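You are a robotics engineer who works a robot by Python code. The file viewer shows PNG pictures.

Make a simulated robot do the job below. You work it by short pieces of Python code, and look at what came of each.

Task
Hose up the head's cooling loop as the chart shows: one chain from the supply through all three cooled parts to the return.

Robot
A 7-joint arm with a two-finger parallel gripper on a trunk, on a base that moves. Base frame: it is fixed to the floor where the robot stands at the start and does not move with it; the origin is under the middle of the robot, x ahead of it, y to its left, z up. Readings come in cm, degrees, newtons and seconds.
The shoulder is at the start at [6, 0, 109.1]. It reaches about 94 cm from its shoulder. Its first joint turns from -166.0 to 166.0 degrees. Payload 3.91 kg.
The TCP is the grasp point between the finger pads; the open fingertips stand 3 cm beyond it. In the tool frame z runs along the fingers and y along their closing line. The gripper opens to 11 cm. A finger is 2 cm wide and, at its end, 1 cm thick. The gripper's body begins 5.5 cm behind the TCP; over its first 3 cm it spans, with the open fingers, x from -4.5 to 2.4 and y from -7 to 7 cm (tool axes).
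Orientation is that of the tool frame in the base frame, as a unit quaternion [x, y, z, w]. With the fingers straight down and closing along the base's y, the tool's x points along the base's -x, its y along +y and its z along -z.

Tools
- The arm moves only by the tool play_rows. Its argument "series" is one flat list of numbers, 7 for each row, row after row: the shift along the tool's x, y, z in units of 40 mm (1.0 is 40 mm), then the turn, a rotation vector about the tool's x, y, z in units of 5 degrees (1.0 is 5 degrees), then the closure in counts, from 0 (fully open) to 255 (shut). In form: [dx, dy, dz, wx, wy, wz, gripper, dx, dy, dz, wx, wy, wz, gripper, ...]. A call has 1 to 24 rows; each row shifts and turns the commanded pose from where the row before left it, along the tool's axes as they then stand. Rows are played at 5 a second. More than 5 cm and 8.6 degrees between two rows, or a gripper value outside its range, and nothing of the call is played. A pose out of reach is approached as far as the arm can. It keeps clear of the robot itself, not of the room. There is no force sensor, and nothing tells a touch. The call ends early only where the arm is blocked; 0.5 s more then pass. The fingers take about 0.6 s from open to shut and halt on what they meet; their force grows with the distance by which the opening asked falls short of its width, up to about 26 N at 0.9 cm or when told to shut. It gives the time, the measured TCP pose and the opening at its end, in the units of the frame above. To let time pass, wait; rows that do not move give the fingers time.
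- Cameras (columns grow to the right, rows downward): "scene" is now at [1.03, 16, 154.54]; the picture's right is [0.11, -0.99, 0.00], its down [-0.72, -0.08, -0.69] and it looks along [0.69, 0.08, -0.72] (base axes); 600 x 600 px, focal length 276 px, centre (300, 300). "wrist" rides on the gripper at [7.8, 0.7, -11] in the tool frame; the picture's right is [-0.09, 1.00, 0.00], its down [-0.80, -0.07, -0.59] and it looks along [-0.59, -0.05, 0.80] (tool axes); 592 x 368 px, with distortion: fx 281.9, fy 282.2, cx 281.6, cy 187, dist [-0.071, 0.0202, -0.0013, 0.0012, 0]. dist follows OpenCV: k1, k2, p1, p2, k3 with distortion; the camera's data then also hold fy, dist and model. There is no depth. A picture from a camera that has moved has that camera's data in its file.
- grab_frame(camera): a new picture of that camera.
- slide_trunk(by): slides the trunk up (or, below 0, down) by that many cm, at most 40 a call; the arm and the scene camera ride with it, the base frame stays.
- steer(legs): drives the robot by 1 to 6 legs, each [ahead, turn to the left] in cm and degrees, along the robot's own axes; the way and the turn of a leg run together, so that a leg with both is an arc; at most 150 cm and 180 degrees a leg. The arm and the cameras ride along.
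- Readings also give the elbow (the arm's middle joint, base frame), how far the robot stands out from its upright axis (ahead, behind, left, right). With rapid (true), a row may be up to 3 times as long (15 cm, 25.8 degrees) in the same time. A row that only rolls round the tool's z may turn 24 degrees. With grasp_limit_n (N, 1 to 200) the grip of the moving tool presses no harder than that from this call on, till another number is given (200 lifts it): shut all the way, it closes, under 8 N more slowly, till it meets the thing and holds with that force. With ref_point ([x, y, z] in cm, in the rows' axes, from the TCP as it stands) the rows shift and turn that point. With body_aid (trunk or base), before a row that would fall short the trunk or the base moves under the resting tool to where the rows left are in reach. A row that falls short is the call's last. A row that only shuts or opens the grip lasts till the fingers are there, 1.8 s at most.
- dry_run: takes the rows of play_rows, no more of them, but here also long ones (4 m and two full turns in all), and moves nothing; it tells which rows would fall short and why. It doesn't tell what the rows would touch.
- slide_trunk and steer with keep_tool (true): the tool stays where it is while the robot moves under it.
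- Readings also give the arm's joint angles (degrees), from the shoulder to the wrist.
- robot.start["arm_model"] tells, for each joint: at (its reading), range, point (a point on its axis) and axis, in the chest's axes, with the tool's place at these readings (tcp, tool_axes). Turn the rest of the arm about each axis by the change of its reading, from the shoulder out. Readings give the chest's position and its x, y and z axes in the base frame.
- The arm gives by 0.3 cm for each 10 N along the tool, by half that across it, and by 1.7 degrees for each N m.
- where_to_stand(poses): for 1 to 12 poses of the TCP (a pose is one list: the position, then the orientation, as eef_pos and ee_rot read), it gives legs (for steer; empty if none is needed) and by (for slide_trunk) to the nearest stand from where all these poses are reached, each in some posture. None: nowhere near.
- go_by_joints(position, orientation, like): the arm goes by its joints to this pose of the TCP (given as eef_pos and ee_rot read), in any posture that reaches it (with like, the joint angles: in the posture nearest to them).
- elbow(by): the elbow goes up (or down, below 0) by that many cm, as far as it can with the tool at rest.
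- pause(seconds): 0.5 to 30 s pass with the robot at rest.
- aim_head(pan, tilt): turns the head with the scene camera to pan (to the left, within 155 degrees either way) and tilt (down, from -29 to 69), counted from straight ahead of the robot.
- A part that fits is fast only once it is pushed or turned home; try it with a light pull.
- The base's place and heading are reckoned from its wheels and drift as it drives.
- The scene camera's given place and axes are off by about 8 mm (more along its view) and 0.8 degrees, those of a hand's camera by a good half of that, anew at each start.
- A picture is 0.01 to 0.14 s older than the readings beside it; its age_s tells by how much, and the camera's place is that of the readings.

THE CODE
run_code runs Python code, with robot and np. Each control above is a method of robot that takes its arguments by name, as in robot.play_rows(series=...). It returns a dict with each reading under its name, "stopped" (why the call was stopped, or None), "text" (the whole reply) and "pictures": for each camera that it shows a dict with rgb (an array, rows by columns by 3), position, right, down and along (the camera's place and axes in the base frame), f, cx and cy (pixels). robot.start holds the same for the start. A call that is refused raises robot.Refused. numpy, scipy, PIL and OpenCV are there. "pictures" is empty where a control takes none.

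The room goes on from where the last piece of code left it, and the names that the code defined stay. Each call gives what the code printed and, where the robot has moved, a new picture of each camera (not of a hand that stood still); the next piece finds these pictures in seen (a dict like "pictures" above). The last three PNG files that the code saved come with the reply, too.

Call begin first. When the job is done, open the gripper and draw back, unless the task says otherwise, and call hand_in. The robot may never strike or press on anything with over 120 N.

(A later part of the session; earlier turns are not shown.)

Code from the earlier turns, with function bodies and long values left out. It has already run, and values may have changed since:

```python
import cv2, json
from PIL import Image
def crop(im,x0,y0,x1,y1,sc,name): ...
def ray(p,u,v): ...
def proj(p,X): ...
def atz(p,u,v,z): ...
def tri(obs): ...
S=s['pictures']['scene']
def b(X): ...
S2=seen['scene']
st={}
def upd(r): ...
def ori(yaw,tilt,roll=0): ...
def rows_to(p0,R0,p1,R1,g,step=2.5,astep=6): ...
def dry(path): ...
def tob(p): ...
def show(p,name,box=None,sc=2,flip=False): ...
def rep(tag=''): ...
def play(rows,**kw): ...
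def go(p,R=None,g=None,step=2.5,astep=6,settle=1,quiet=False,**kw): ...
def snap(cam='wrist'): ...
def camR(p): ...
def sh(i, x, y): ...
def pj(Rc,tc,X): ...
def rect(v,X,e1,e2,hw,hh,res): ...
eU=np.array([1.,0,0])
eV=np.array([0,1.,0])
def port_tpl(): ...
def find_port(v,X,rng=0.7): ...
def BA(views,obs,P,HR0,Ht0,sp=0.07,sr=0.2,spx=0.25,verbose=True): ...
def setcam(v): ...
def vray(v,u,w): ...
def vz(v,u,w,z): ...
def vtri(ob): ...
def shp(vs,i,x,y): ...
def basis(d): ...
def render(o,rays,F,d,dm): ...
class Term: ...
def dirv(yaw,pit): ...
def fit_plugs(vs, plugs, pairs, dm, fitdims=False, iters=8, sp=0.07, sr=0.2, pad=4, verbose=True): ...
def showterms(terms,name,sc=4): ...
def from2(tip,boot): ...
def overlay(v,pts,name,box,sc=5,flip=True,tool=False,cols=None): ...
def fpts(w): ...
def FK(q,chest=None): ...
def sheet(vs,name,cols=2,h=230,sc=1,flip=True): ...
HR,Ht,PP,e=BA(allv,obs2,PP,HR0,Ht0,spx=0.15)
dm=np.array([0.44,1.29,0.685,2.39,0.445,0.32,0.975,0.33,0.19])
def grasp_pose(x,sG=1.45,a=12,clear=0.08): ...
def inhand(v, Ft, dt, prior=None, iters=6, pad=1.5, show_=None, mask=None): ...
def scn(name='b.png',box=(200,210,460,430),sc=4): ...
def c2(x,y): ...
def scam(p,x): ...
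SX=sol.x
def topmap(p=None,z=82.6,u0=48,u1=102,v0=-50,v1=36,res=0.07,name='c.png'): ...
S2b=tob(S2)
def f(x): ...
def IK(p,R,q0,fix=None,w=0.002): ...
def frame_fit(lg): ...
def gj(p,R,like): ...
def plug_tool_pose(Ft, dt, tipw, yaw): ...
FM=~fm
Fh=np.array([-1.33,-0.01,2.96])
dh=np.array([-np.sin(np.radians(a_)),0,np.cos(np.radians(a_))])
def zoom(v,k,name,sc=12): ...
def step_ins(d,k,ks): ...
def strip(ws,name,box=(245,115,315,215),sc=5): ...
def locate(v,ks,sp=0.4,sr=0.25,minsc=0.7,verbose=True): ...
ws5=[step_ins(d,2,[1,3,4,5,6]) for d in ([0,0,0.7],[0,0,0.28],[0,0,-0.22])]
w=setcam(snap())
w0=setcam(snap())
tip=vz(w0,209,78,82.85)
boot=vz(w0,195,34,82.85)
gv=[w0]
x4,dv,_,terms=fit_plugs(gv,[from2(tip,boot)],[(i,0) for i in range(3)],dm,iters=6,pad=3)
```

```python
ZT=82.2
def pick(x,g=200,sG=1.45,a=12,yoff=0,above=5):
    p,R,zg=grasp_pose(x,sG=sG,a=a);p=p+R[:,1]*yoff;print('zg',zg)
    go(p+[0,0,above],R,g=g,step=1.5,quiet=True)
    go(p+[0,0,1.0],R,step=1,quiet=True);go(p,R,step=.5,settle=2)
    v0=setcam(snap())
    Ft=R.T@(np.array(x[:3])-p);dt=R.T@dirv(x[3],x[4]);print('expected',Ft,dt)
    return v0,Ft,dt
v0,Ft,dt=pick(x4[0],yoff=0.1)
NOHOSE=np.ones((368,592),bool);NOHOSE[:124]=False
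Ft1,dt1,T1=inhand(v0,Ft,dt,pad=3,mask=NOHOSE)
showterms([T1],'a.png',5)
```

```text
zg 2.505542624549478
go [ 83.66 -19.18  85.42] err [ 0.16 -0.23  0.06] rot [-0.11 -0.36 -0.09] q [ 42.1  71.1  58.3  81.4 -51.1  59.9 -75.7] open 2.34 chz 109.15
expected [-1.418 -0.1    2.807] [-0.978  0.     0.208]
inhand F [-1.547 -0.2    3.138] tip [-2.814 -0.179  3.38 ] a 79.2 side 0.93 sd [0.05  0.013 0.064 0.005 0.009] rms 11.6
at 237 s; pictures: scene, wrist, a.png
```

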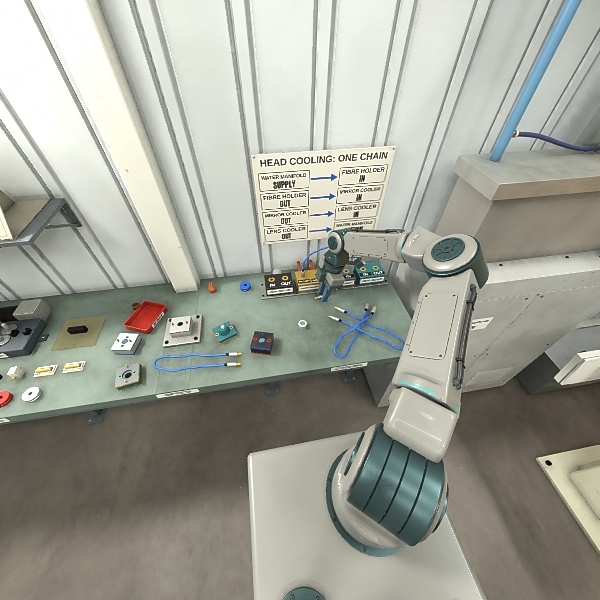

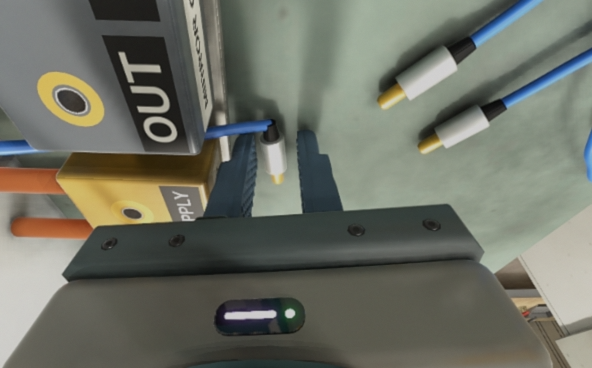

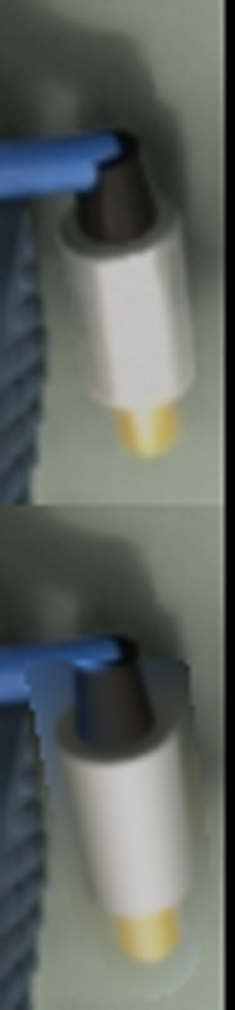

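```python
Rt,pt=locate(v0,[3,4],sp=0.15)
for g_ in gv: locate(g_,[0,1,3,4,5],sp=0.15)
print(vz(v0,279,181,82.85),x4[0,:3]+dirv(*x4[0,3:])*1.1)
print(Rt.T@(x4[0,:3]-pt))
```

```text
loc [3, 4] dev [ 0.163 -0.142 -0.013 -0.039  0.023  0.003] res px 0.01
loc [1, 3] dev [ 0.155 -0.055  0.095 -0.012 -0.043 -0.049] res px 0.01
loc [0, 1] dev [ 0.232 -0.049 -0.051 -0.016 -0.03  -0.098] res px 0.03
loc [3, 4] dev [ 0.168 -0.133  0.027 -0.301 -0.007  0.637] res px 0.09
[ 83.429 -16.076  82.85 ] [ 83.317 -16.121  82.978]
[-1.583  0.04   2.828]
at 237 s; pictures: none, as the robot has not moved
```

```python
go(st['cp']+[0,0,-0.12],settle=2)
v0=setcam(snap());Ft1,dt1,T1=inhand(v0,Ft,dt,pad=3,mask=NOHOSE)
go(st['cp'],g=255,settle=3)
v1=setcam(snap());Ft2,dt2,T2=inhand(v1,Fh,dh,pad=2.5,mask=FM&NOHOSE)
go(st['cp']+[-2,0,4],step=.7,settle=2)
v2=setcam(snap());Ft3,dt3,T3=inhand(v2,Fh,dh,pad=2.5,mask=FM&NOHOSE)
showterms([T1,T2,T3],'a.png',5)
```

```text
go [ 83.66 -19.18  85.3 ] err [ 0.17 -0.22  0.04] rot [-0.11 -0.36 -0.09] q [ 42.   71.2  58.3  81.4 -51.2  59.8 -75.7] open 2.34 chz 109.15
inhand F [-1.577 -0.192  3.054] tip [-2.844 -0.173  3.294] a 79.25 side 0.86 sd [0.045 0.012 0.063 0.005 0.007] rms 11.9
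go [ 83.66 -19.18  85.3 ] err [ 0.18 -0.22  0.02] rot [-0.18 -0.27 -0.08] q [ 42.   71.2  58.3  81.4 -51.2  59.9 -75.8] open 1.26 chz 109.15
inhand F [-1.378  0.007  2.751] tip [-2.64   0.007  3.021] a 77.93 side -0.0 sd [0.038 0.011 0.055 0.005 0.006] rms 11.4
go [ 81.66 -19.18  89.3 ] err [ 0.14 -0.08  0.03] rot [-0.18 -0.27 -0.08] q [ 45.3  66.6  61.2  87.  -49.9  61.  -73.8] open 1.26 chz 109.22
inhand F [-1.671 -0.016  3.191] tip [-2.938 -0.009  3.433] a 79.21 side 0.31 sd [0.041 0.01  0.061 0.004 0.006] rms 11.2
at 240 s; pictures: scene, wrist, a.png
```

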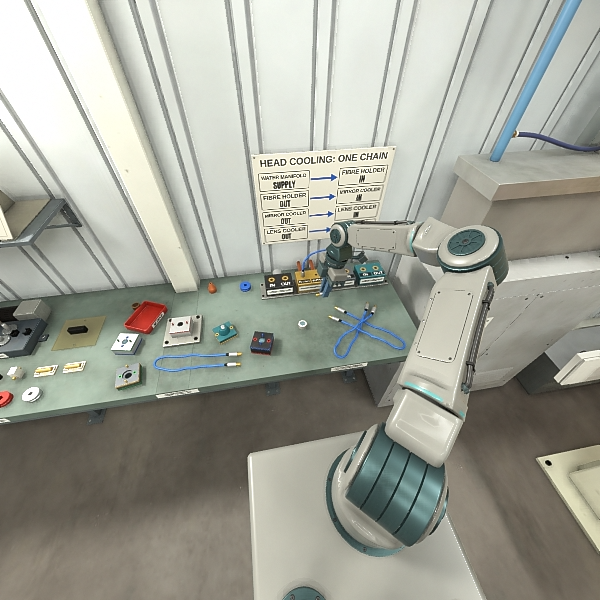

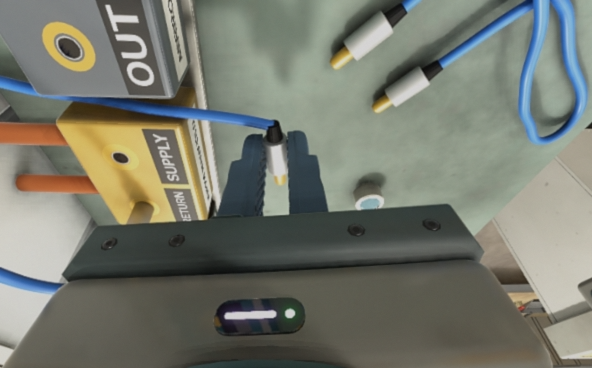

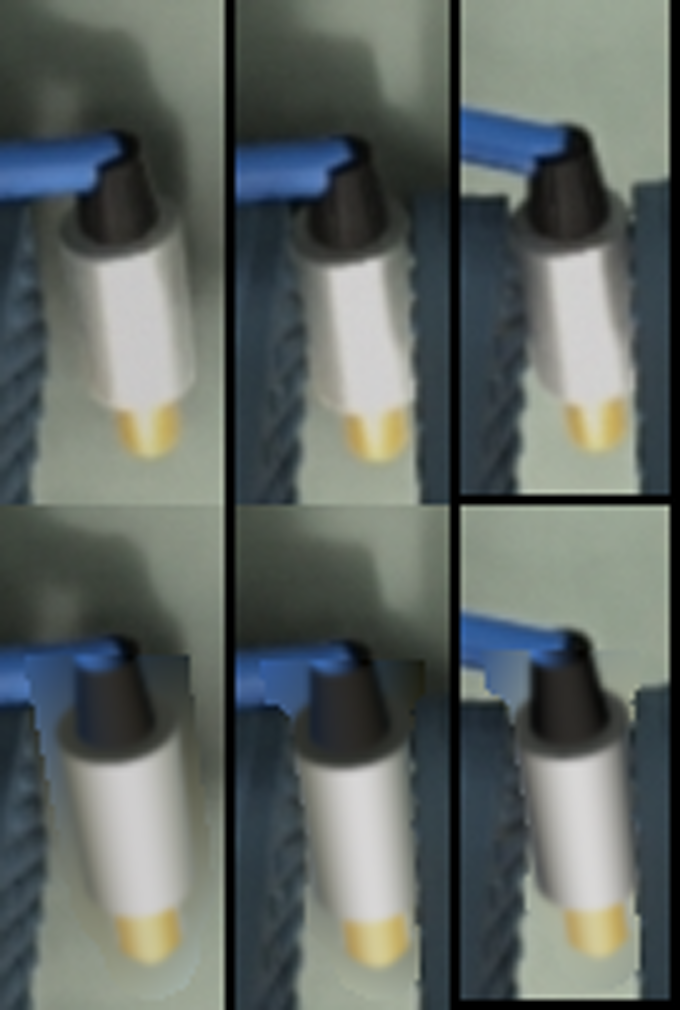

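```python
Fh=np.array([-1.50,0.0,2.94]);a_=78;dh=np.array([-np.sin(np.radians(a_)),0,np.cos(np.radians(a_))]);tipt=Fh+dh*dm[1]
go((77,-17,100),ori(100,-5),step=1,astep=3,settle=2)
p=snap('scene');q=scam(p,SX)
box=(285,190,375,305);sc=9
im=cv2.resize(p['rgb'][box[1]:box[3],box[0]:box[2]],None,fx=sc,fy=sc,interpolation=cv2.INTER_CUBIC)
for x in (-8,-6,-4,-2,0,2,4,6,8):
    for z in (3,0,-5,-10,-15,-20):
        a,c=proj(q,st['cp']+st['cR']@[x,0,z]);cv2.circle(im,(int((a-box[0]+.5)*sc),int((c-box[1]+.5)*sc)),3,(255,0,0) if x==0 else (255,255,0),-1)
Image.fromarray(im).save('a.png')
```

```text
go [ 77. -17. 100.] err [ 0.04 -0.09 -0.06] rot [-0.32 -0.09  0.22] q [ 43.5  47.3  62.3  99.3 -52.   65.8 -63. ] open 1.26 chz 109.25
at 243 s; pictures: scene, wrist, a.png
```

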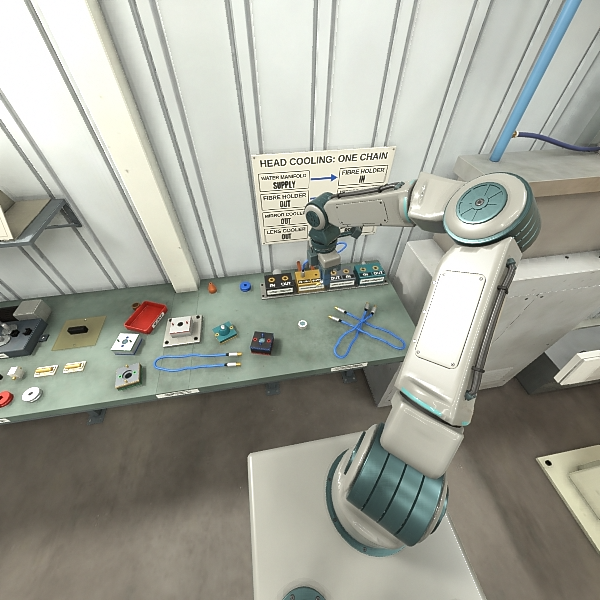

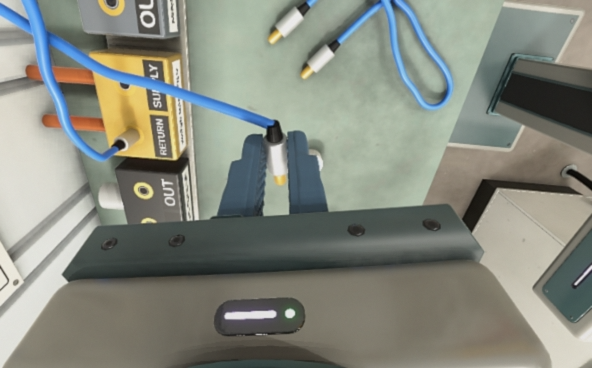

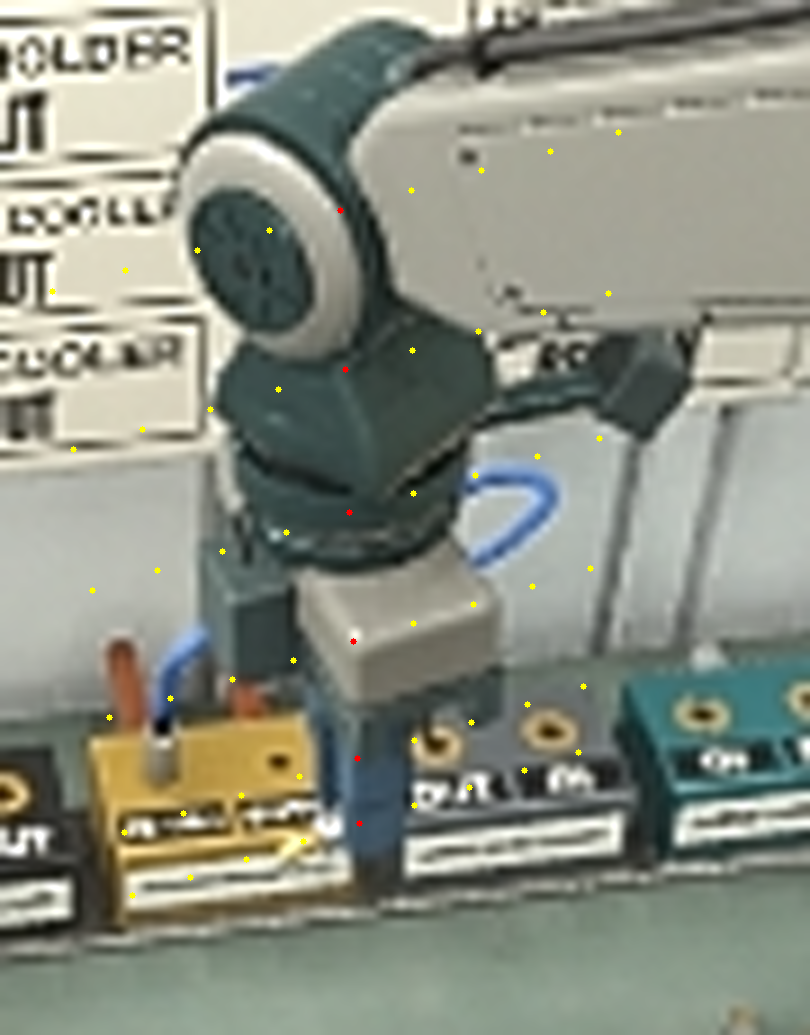

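```python
go((78,-12,101),ori(140,-40),step=1,astep=4,quiet=True)
go((82,-6,98),ori(165,-74),step=1,astep=4,settle=2)
w=setcam(snap());show(w,'a.png',None,1.5)
p,R=plug_tool_pose(Fh,dh,PP[1]+[0,0,1.5],168)
go(p+[-1,0,1.5],R,step=1,astep=3);go(p,R,step=.5,settle=2)
w1=setcam(snap());Rt,pt=locate(w1,[0,1,3,4,5]);print('tip-port',pt+Rt@tipt-PP[1])
inhand(w1,Fh,dh,pad=2.5,mask=FM&NOHOSE,prior=[1,1,.03,.3,.02])
zoom(w1,1,'b.png',8)
```

```text
go [82. -6. 98.] err [ 0.08 -0.07 -0.08] rot [-0.09 -0.35  0.17] q [  16.7   48.9   41.7  124.7 -146.3   77.9  -34.1] open 1.26 chz 109.01
go [87.56 -6.1  93.31] err [ 0.26 -0.17 -0.03] rot [-0.25 -0.11 -0.14] q [  14.5   58.7   35.9  113.7 -157.3   76.7  -33.5] open 1.26 chz 109.06
go [88.56 -6.1  91.81] err [-0.02  0.03  0.01] rot [-0.25 -0.11 -0.14] q [  13.5   61.    34.8  111.  -158.2   76.4  -33.4] open 1.26 chz 109.06
loc [0, 1, 3, 4, 5] dev [ 0.113 -0.04  -0.039 -0.37  -0.002 -0.207] res px 0.49
tip-port [ 0.111 -0.071  1.464]
inhand F [-1.459  0.014  2.904] tip [-2.718  0.021  3.187] a 77.35 side 0.32 sd [0.017 0.015 0.021 0.006 0.006] rms 11.8
at 253 s; pictures: scene, wrist, a.png, b.png
```

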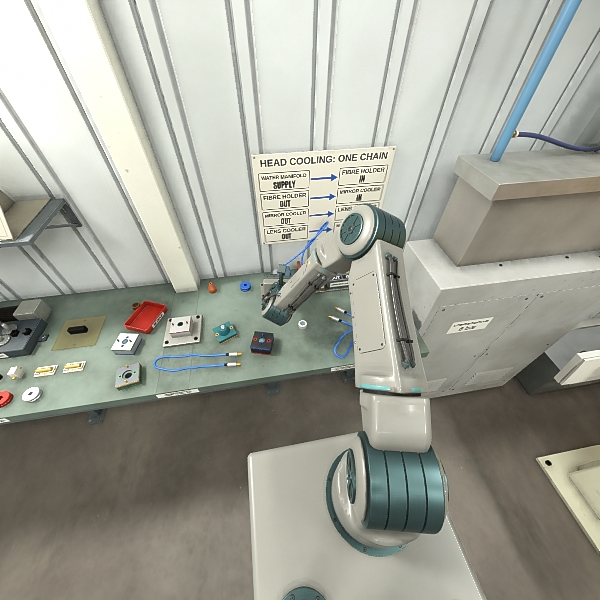

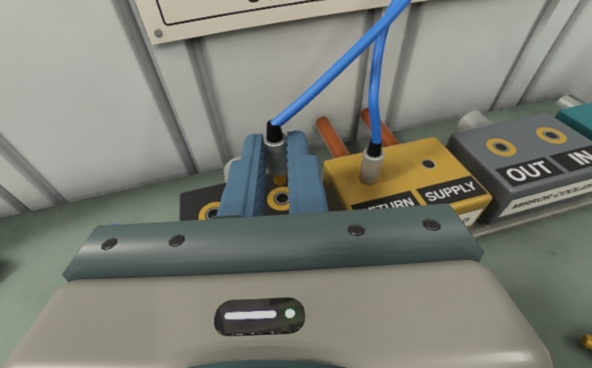

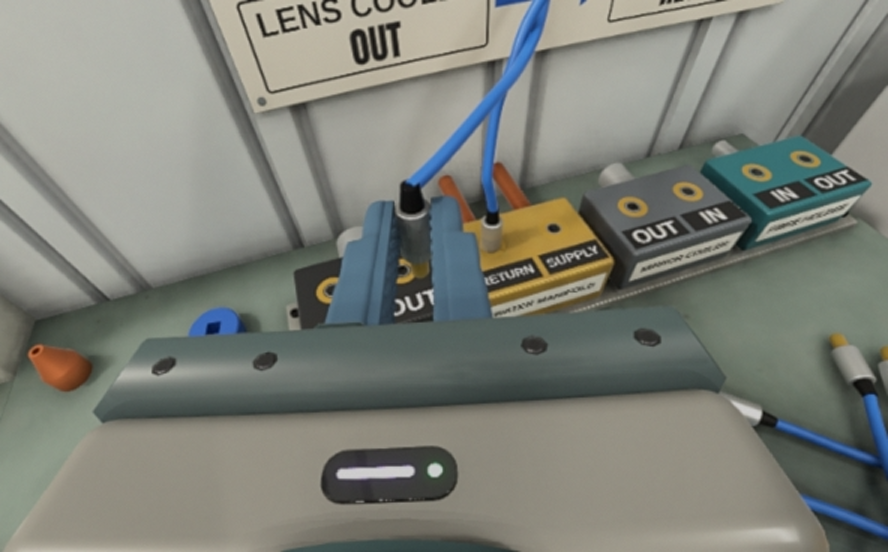

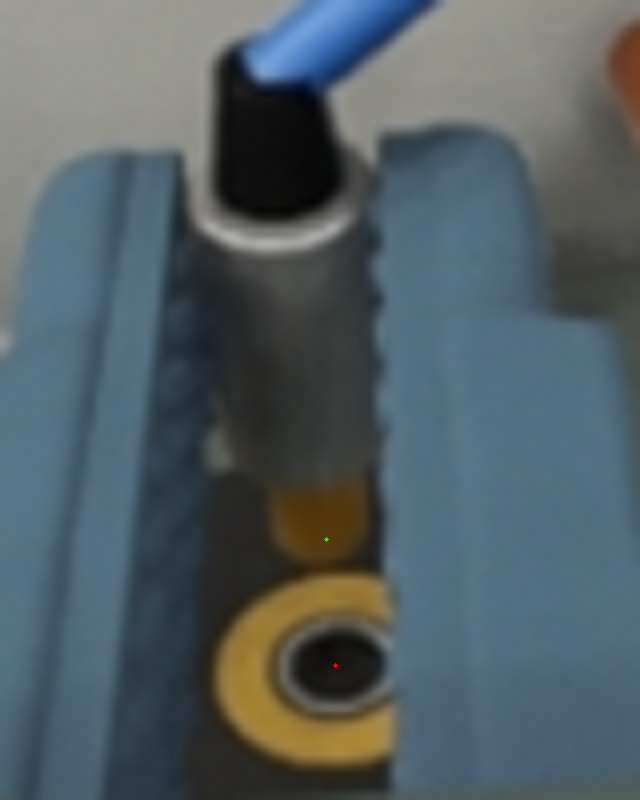

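```python
def tipoff(w,k,ks):
    Rt,pt=locate(w,ks,verbose=False);return pt+Rt@tipt-PP[k]
def center(k,ks,h=0.35,w=None):
    if w is None: w=setcam(snap())
    e=tipoff(w,k,ks)
    go(st['cp']-e+[0,0,h],step=.4,settle=2,quiet=True)
    w=setcam(snap());e=tipoff(w,k,ks);print('centre',e);return w,e
def push(k,ks,e0,maxlag=1.05):
    ws=[];d=np.array([-e0[0]*.8,-e0[1]*.8,-e0[2]-0.25])
    for i in range(12):
        go(st['cp']+d,step=.25,settle=2,quiet=True)
        w=setcam(snap());e=tipoff(w,k,ks);c=w['cp']+w['cR']@tipt-PP[k];ws.append(w)
        if i==0: z0=e0[2]-(c[2]-d[2])
        lag=e[2]-c[2]-z0;print('tip',e,'cmdz %.2f lag %.2f'%(c[2],lag),st['open'])
        if e[2]<-1.22 or lag>maxlag: break
        if e[2]>-0.25 and lag>0.45: print('not entering');break
        d=np.array([0,0,-0.25])
    return ws,e,lag
Fh=np.array([-1.48,-0.02,2.93]);tipt=Fh+dh*dm[1]+[0,-0.02,0]
ks=[3,4,5,6]
w2,e=center(1,ks,w=w1);zoom(w2,1,'b.png',6)
if np.hypot(*e[:2])<0.15:
    ws,e,lag=push(1,ks,e);strip(ws[-5:],'a.png',sc=4)
```

```text
centre [ 0.008 -0.048  0.28 ]
tip [ 0.011 -0.046  0.209] cmdz -0.32 lag 0.46 1.26
not entering
at 256 s; pictures: scene, wrist, b.png, a.png
```

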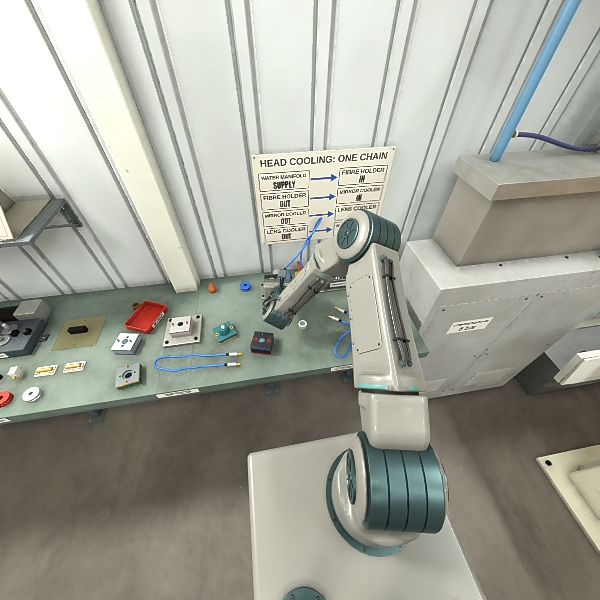

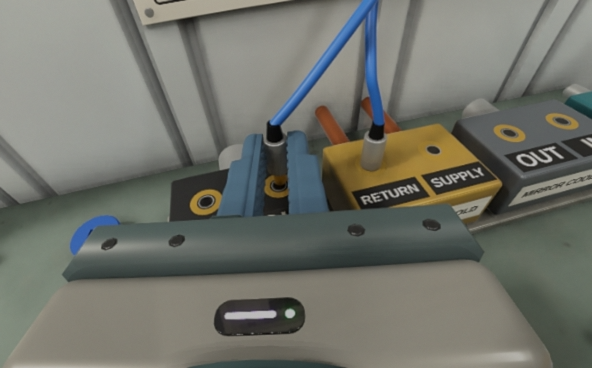

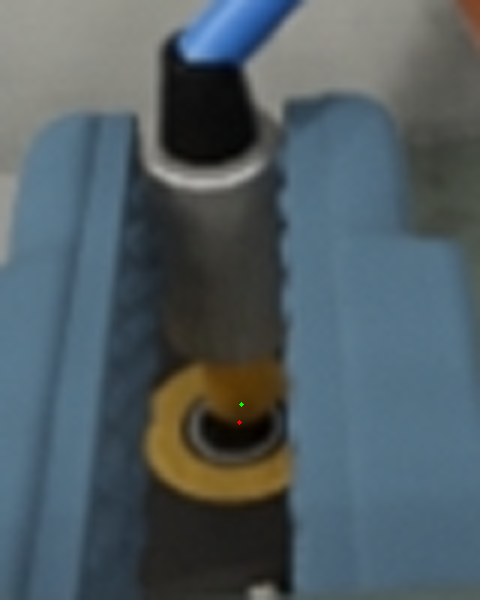

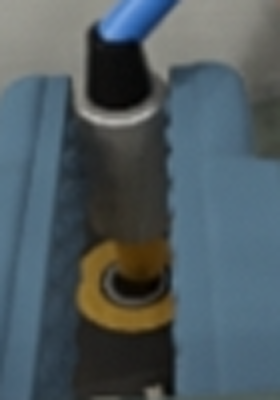

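```python
wc=ws[-1]
go(st['cp']+[0,0,0.75],step=.3,settle=2,quiet=True)
w3=setcam(snap())
ks=[0,3,4,5]
for w in (w2,wc,w3): 
    Rt,pt=locate(w,ks);print(pt+Rt@tipt-PP[1])
ims=[]
for w in (w2,wc,w3):
    overlay(w,[PP[1],w['pt']+w['Rt']@tipt],'a.png',(258,155,298,205),11,flip=False,cols=[(255,0,0),(0,255,0)]);ims.append(np.clip((np.array(Image.open('a.png'))/255.)**.6*255,0,255).astype(np.uint8))
Image.fromarray(np.hstack(ims)).save('a.png')
```

```text
loc [0, 3, 4, 5] dev [ 0.08  -0.082 -0.013 -0.201  0.    -0.184] res px 0.17
[ 0.112 -0.114  0.202]
loc [0, 3, 4, 5] dev [ 0.119 -0.133  0.413 -0.323 -0.002 -0.219] res px 0.18
[ 0.143 -0.135  0.099]
loc [0, 3, 4, 5] dev [ 0.092 -0.139  0.088 -0.227 -0.002 -0.127] res px 0.08
[ 0.118 -0.131  0.524]
at 257 s; pictures: scene, wrist, a.png
```

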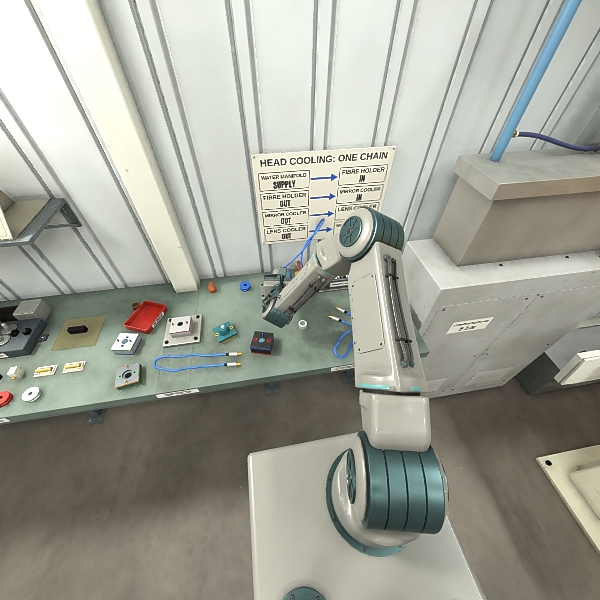

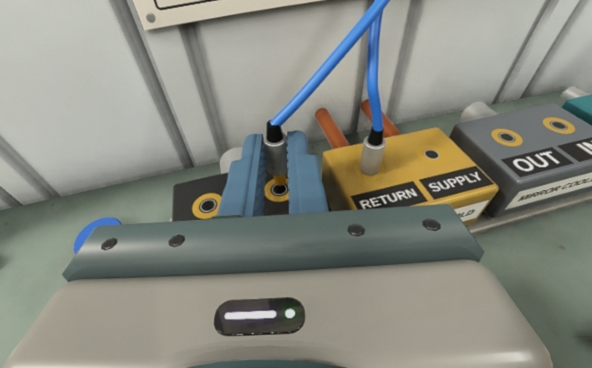

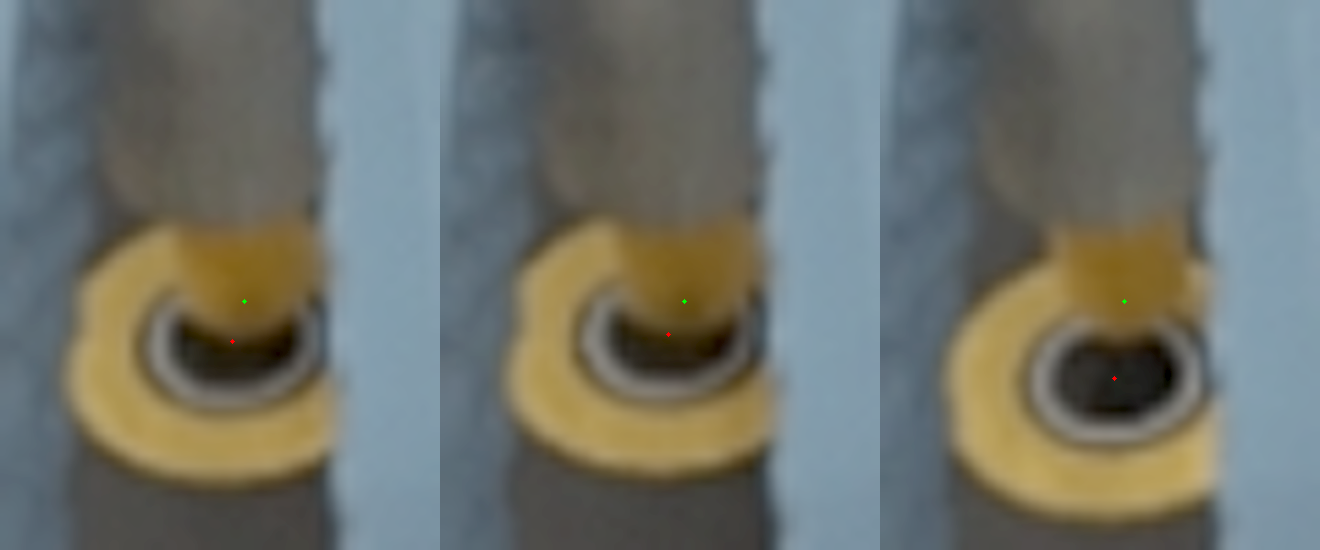

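```python
los=(tipt-Ht)/np.linalg.norm(tipt-Ht);tipt=tipt+los*0.13;print(tipt)
w2,e=center(1,ks,h=0.3,w=w3)
if np.hypot(*e[:2])>0.07: w2,e=center(1,ks,h=0.3,w=w2)
zoom(w2,1,'b.png',6)
ws,e,lag=push(1,ks,e);strip(ws[-5:],'a.png',sc=4)
```

```text
[-2.817 -0.047  3.304]
centre [0.006 0.021 0.27 ]
tip [-0.015  0.002 -0.197] cmdz -0.31 lag 0.05 1.26
tip [-0.013  0.002 -0.382] cmdz -0.56 lag 0.12 1.26
tip [-0.015  0.004 -0.608] cmdz -0.81 lag 0.14 1.26
tip [-0.024  0.006 -0.701] cmdz -1.06 lag 0.30 1.26
tip [-0.029  0.004 -0.757] cmdz -1.31 lag 0.49 1.26
tip [-0.035  0.004 -0.856] cmdz -1.56 lag 0.64 1.26
tip [-0.023 -0.002 -1.196] cmdz -1.81 lag 0.55 1.26
tip [-0.019 -0.005 -1.291] cmdz -2.06 lag 0.71 1.26
at 263 s; pictures: scene, wrist, b.png, a.png
```

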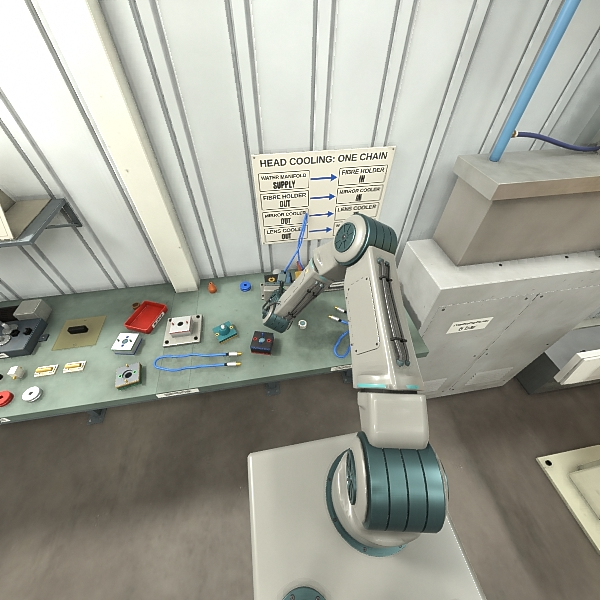

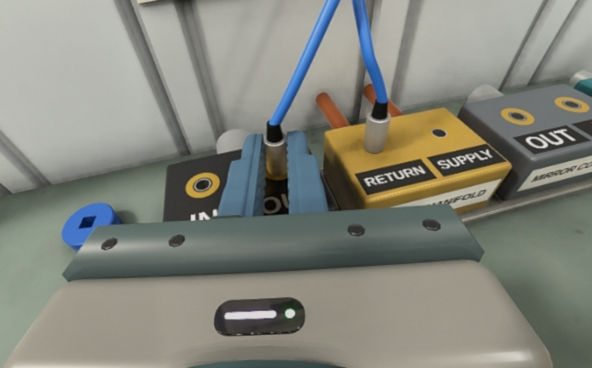

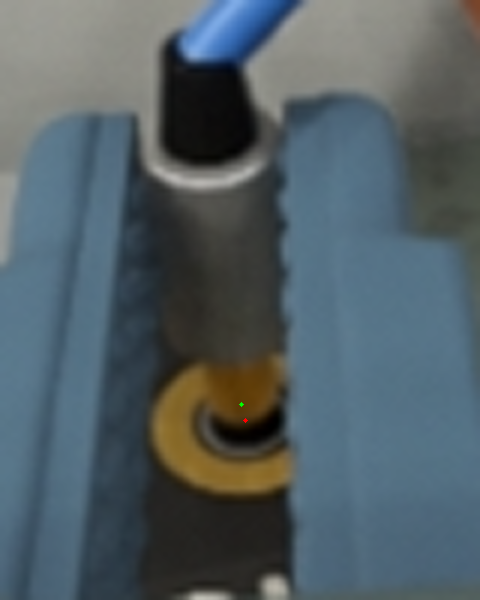

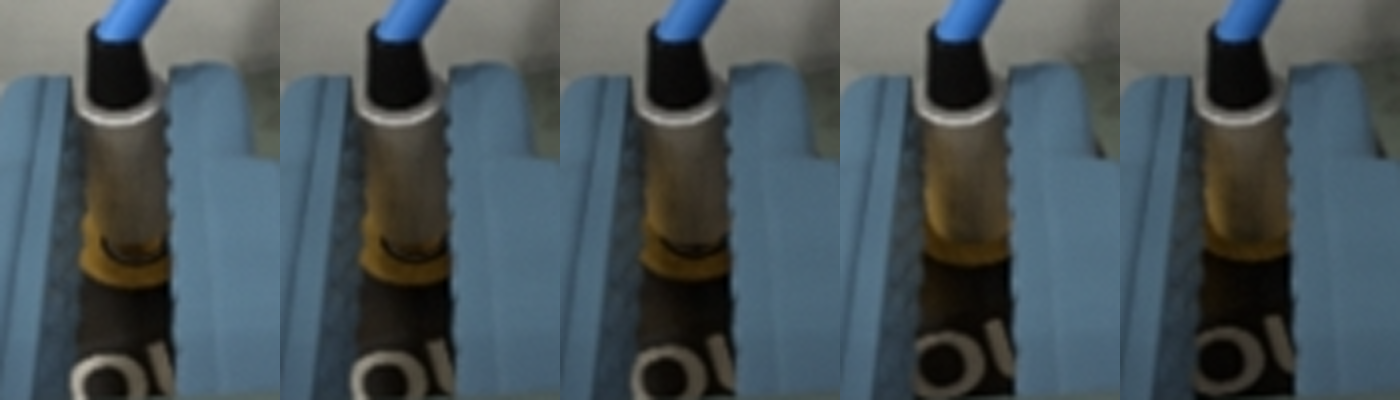

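```python
def confirm(k,ks,e,lag):
    out=[];ws=[]
    for dz in (-0.12,0.12+lag,0.3,-0.28):
        go(st['cp']+[0,0,dz],step=.25,settle=2,quiet=True)
        w=setcam(snap());e2=tipoff(w,k,ks);c=w['cp']+w['cR']@tipt-PP[k];out.append(e2[2]);ws.append(w);print('tip',e2,'cmdz %.2f'%c[2])
    ok=(max(out)-min(out)<0.07) and out[2]<-1.15
    print('HOLDS' if ok else 'CHECK');return ok,ws
def release(back=5):
    go(st['cp'],g=192,settle=3,quiet=True)
    go(st['cp']-st['cR'][:,2]*back+[0,0,0.5],step=1,quiet=True)
ok,ws=confirm(1,ks,e,lag);strip(ws,'a.png',sc=4)
if ok:
    release()
    go((77,-8,99),ori(165,-65),step=1.5)
    w=setcam(snap());show(w,'b.png',None,2)
```

```text
tip [-0.024 -0.006 -1.285] cmdz -2.18
tip [-0.013 -0.002 -1.287] cmdz -1.35
tip [-0.008  0.001 -1.275] cmdz -1.05
tip [-0.008 -0.    -1.248] cmdz -1.33
HOLDS
go [77. -8. 99.] err [ 0.03 -0.24 -0.1 ] rot [-0.42 -0.25 -0.06] q [  23.3   40.9   46.6  133.6 -139.3   69.7  -34.9] open 2.77 chz 109.23
at 272 s; pictures: scene, wrist, a.png, b.png
```

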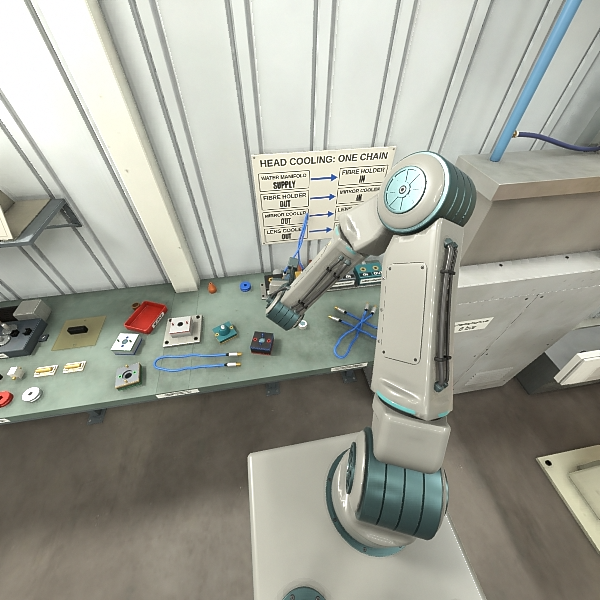

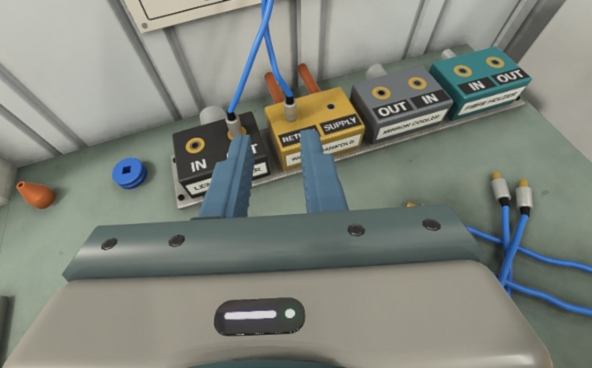

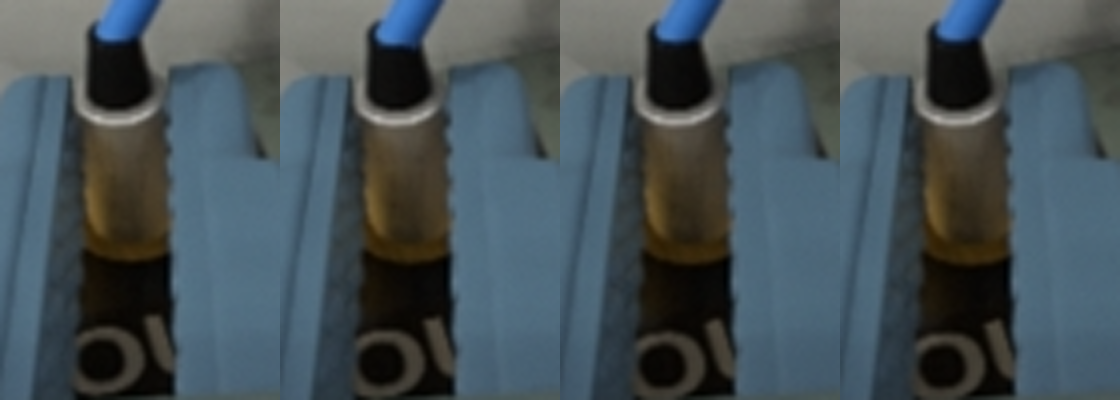

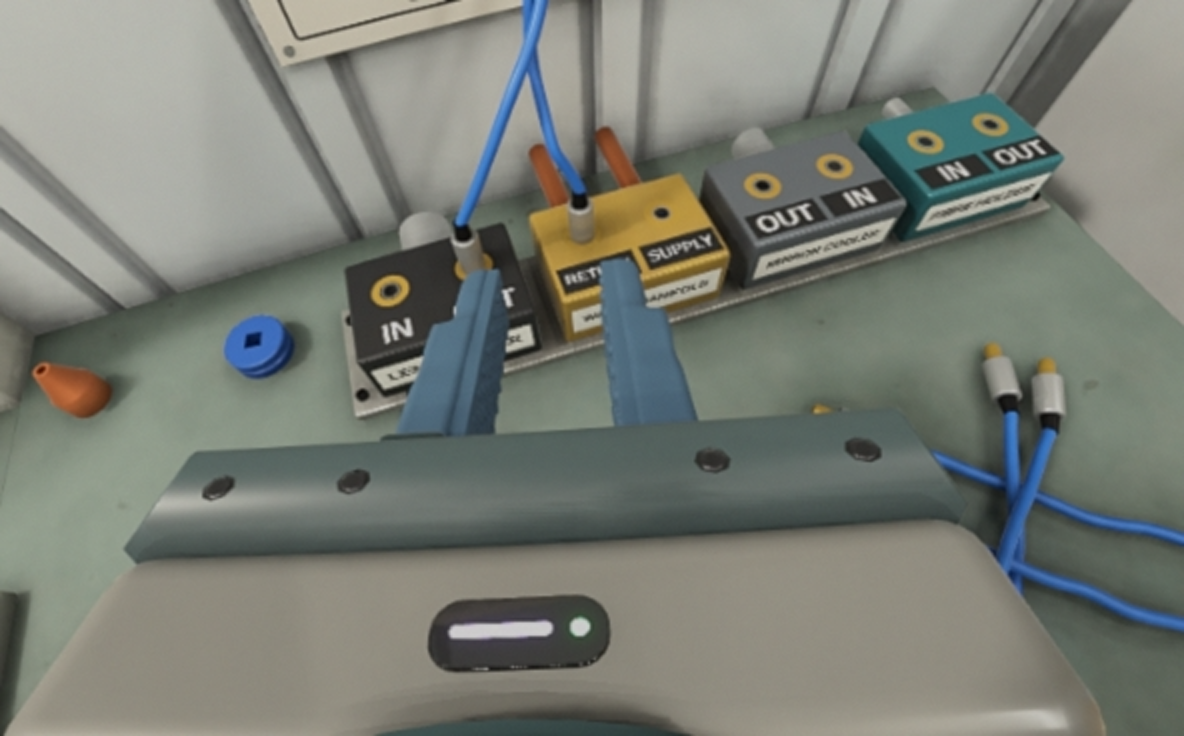

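```python
go((75,-14,101),ori(130,-30),quiet=True)
go((72,-24,100),ori(45,-5),quiet=True)
gv=[]
for p,R in [((74,-28,95),ori(20,-10)),((76,-31,91),ori(10,5)),((76,-34,90),ori(-35,10))]:
    go(p,R,g=150,step=1.5,settle=2);gv.append(setcam(snap()))
sheet(gv,'a.png')
Image.fromarray(rect(gv[0],np.array([70,-28,83.]),-eV,-eU,16,13,0.03)).save('b.png')
```

```text
go [ 74. -28.  95.] err [ 0.1   0.02 -0.02] rot [-0.38 -0.01  0.05] q [ 42.   44.8  40.3  96.2 -36.8  62.3  -6. ] open 4.55 chz 109.16
go [ 76. -31.  91.] err [ 0.36 -0.08  0.18] rot [-0.27 -0.21 -0.31] q [ 47.6  46.4  39.2 100.4 -38.9  42.3   1.3] open 4.55 chz 108.97
go [ 76. -34.  90.] err [ 0.25 -0.05  0.05] rot [-0.39 -0.1  -0.07] q [ 37.3  42.   22.  103.  -34.6  31.4  42.8] open 4.55 chz 109.17
at 283 s; pictures: scene, wrist, a.png, b.png
```

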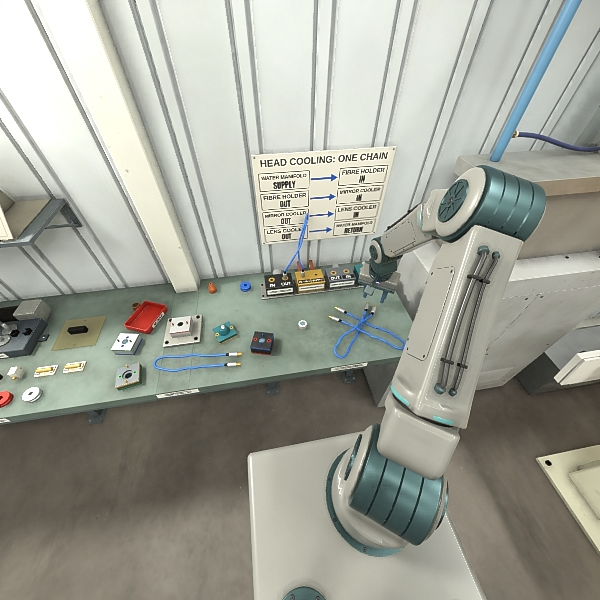

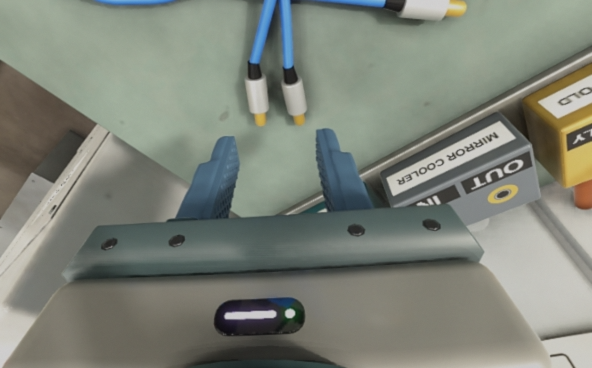

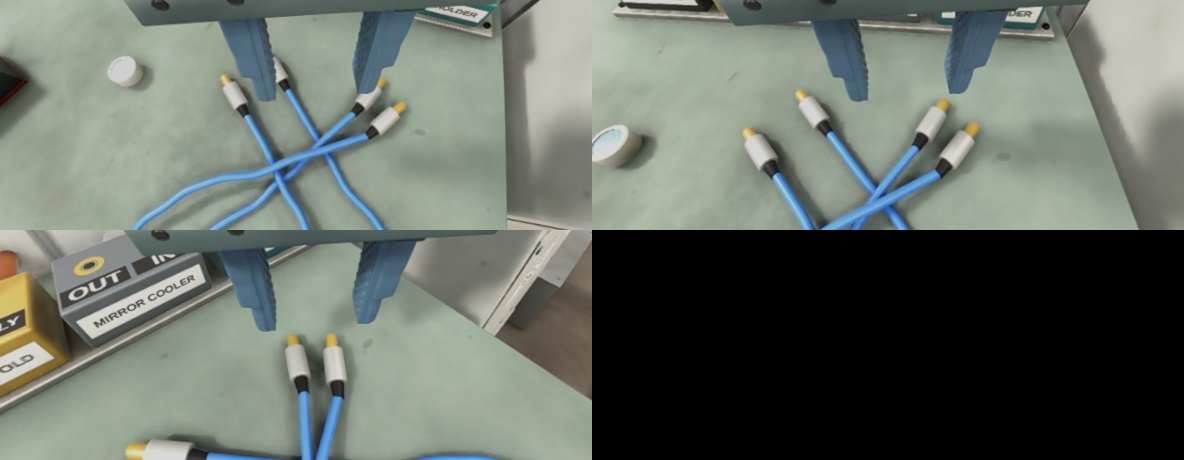

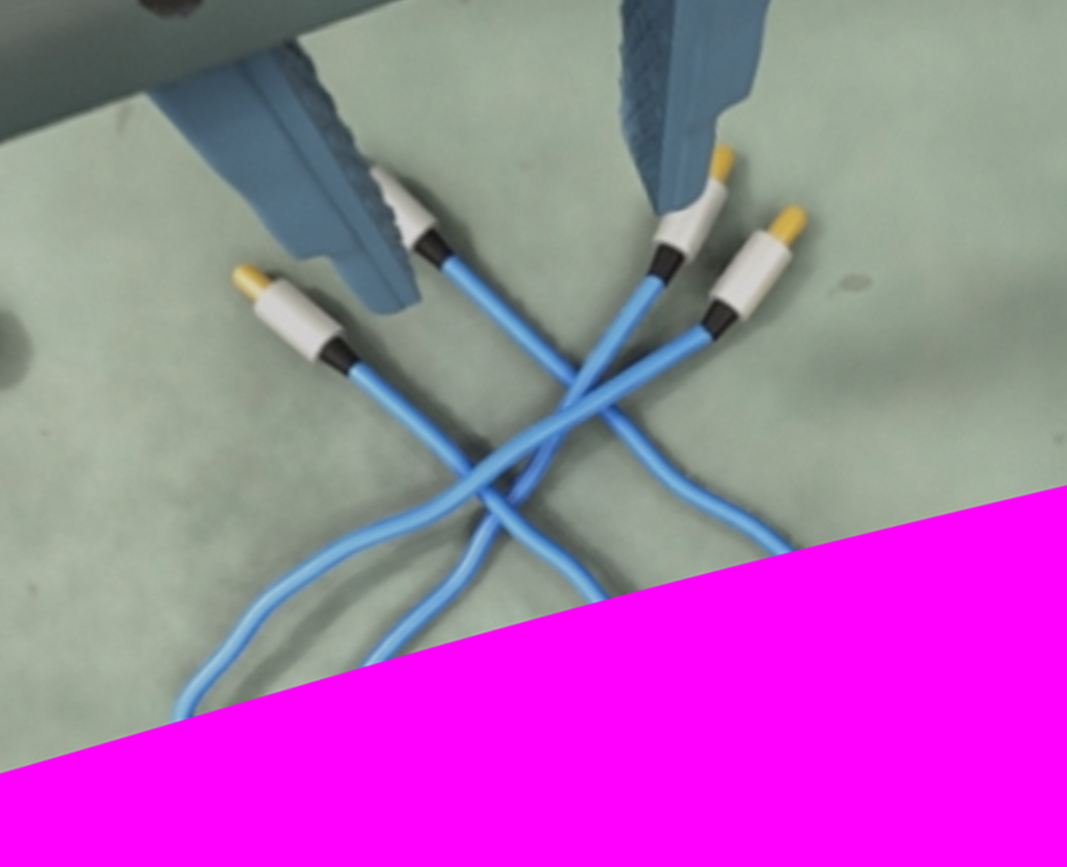

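```python
def shq(vs,i,x,y): return (vs[i],591-(x-592*(i%2)),229-(y-230*(i//2)))
t6=vtri([shq(gv,0,402,105),shq(gv,1,973,126),shq(gv,2,331,337)]);b6=vtri([shq(gv,0,370,134),shq(gv,1,941,175),shq(gv,2,337,397)])
t5=vtri([shq(gv,1,944,103),shq(gv,2,292,338)]);b5=vtri([shq(gv,0,356,113),shq(gv,1,918,147),shq(gv,2,304,392)])
print(t6,b6,t5,b5)
xB,dv,_,terms=fit_plugs(gv,[from2(t6[0],b6[0]),from2(t5[0],b5[0])],[(0,0),(1,0),(2,0),(1,1),(2,1)],dm,iters=6,pad=3)
showterms(terms,'a.png',3)
locate(gv[2],[4],sp=.15)
# cabinet top corners from two stands
Sb=scam(tob(S),np.zeros(6));
print('cab front-left top',tri([(tob(S),427,255),(tob(S2),441,275)]), 'back-left',tri([(tob(S),395,221),(tob(S2),407,241)]))
print(atz(scam(S2b,SX),378,405,0))
```

```text
(array([ 76.529, -35.913,  82.672]), [array([ 0.4, -0.8]), array([-0.9,  1.7]), array([ 0.1, -0.9])]) (array([ 73.524, -33.79 ,  80.841]), [array([ 0.8, -1.5]), array([-1.5,  3.1]), array([ 0. , -1.3])]) (array([ 78.266, -33.738,  82.644]), [array([-0.1,  1.4]), array([-0.8, -1.2])]) (array([ 74.838, -31.981,  82.17 ]), [array([ 0.7, -0.9]), array([-1.1,  1.7]), array([ 0.1, -0.7])])
plugs
 [[ 75.865 -35.452  82.16  -38.202  16.672]
 [ 77.291 -33.262  82.767 -29.906  -0.873]] 
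sd [0.048 0.046 0.055 0.192 0.63 ] 
dev [[-0.053  0.028  0.036  0.047  0.053 -0.181]
 [-0.039  0.064  0.151 -0.155 -0.066  0.081]
 [ 0.092 -0.093 -0.187  0.042  0.045  0.046]] 
rms [np.float64(13.8), np.float64(15.3), np.float64(24.0), np.float64(9.8), np.float64(18.6)]
loc [4] dev [0.169 0.149 0.025 0.017 0.016 0.134] res px 0.01
cab front-left top (array([ 99.442, -79.06 ,  68.704]), [array([-1.8, -1.4]), array([1.9, 1.8])]) back-left (array([ 96.425, -53.14 ,  93.295]), [array([-0.2, -0.1]), array([0.2, 0.2])])
[ 71.51  -52.648   0.   ]
at 283 s; pictures: a.png
```

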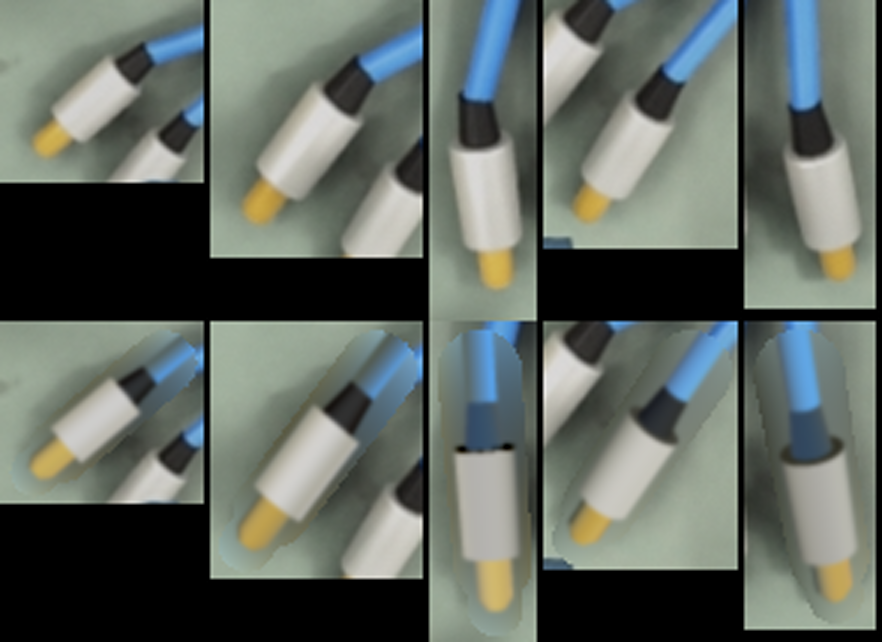

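```python
for g_ in gv: setcam(g_)
def flat(v,tip,boot): return from2(vz(v,*tip,82.85),vz(v,*boot,82.85))
ini=[flat(gv[2],(260.5,122),(255,66)),flat(gv[2],(299,121),(289,70))];print(ini)
xB,dv,_,terms=fit_plugs(gv,ini,[(0,0),(1,0),(2,0),(1,1),(2,1)],dm,iters=8,pad=2.5)
showterms(terms,'a.png',3)
```

```text
[[np.float64(75.65822280899955), np.float64(-35.18228720461619), np.float64(82.85), np.float64(-37.97741969322832), np.float64(0.0)], [np.float64(77.30025225498697), np.float64(-33.171467599794106), np.float64(82.85), np.float64(-27.959381162566967), np.float64(0.0)]]
plugs
 [[ 75.509 -35.147  82.985 -39.478  -1.45 ]
 [ 77.324 -33.27   82.794 -29.08   -6.108]] 
sd [0.049 0.047 0.062 0.17  0.365] 
dev [[-0.05   0.023 -0.026  0.081  0.114 -0.181]
 [ 0.092  0.003  0.045  0.026 -0.16   0.026]
 [-0.042 -0.026 -0.019 -0.087  0.076  0.158]] 
rms [np.float64(12.4), np.float64(15.1), np.float64(15.0), np.float64(6.7), np.float64(8.5)]
at 283 s; pictures: a.png
```

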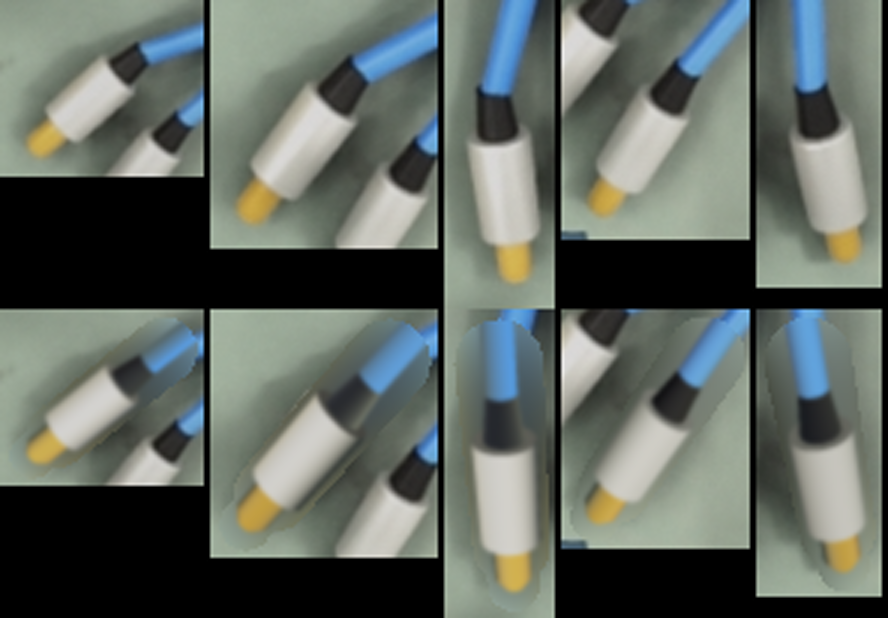

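```python
ZT=82.12
x6=[75.62,-35.19,82.85,-38.3,0]
p,R,zg=grasp_pose(x6);d6=dirv(x6[3],0);y6=R[:,1];print(y6)
pa=p+d6*2.7-y6*0.6+[0,0,0.1]
go(pa+[0,0,2.2],R,g=199,step=1,settle=2)
w=setcam(snap())
fp=[pa+R@[x,y,3] for x in(-1,1) for y in (1.2,2.3,-1.2,-2.3)]
fp=[np.array([a[0],a[1],82.85]) for a in fp]
overlay(w,fp,'a.png',(220,70,340,190),7,flip=True)
```

```text
[0.62  0.785 0.   ]
go [ 75.81 -36.11  87.64] err [ 0.17 -0.05  0.06] rot [-0.05 -0.17 -0.13] q [ 36.2  44.2  17.8 102.9 -36.1  26.7  46.1] open 2.37 chz 109.17
at 284 s; pictures: scene, wrist, a.png
```

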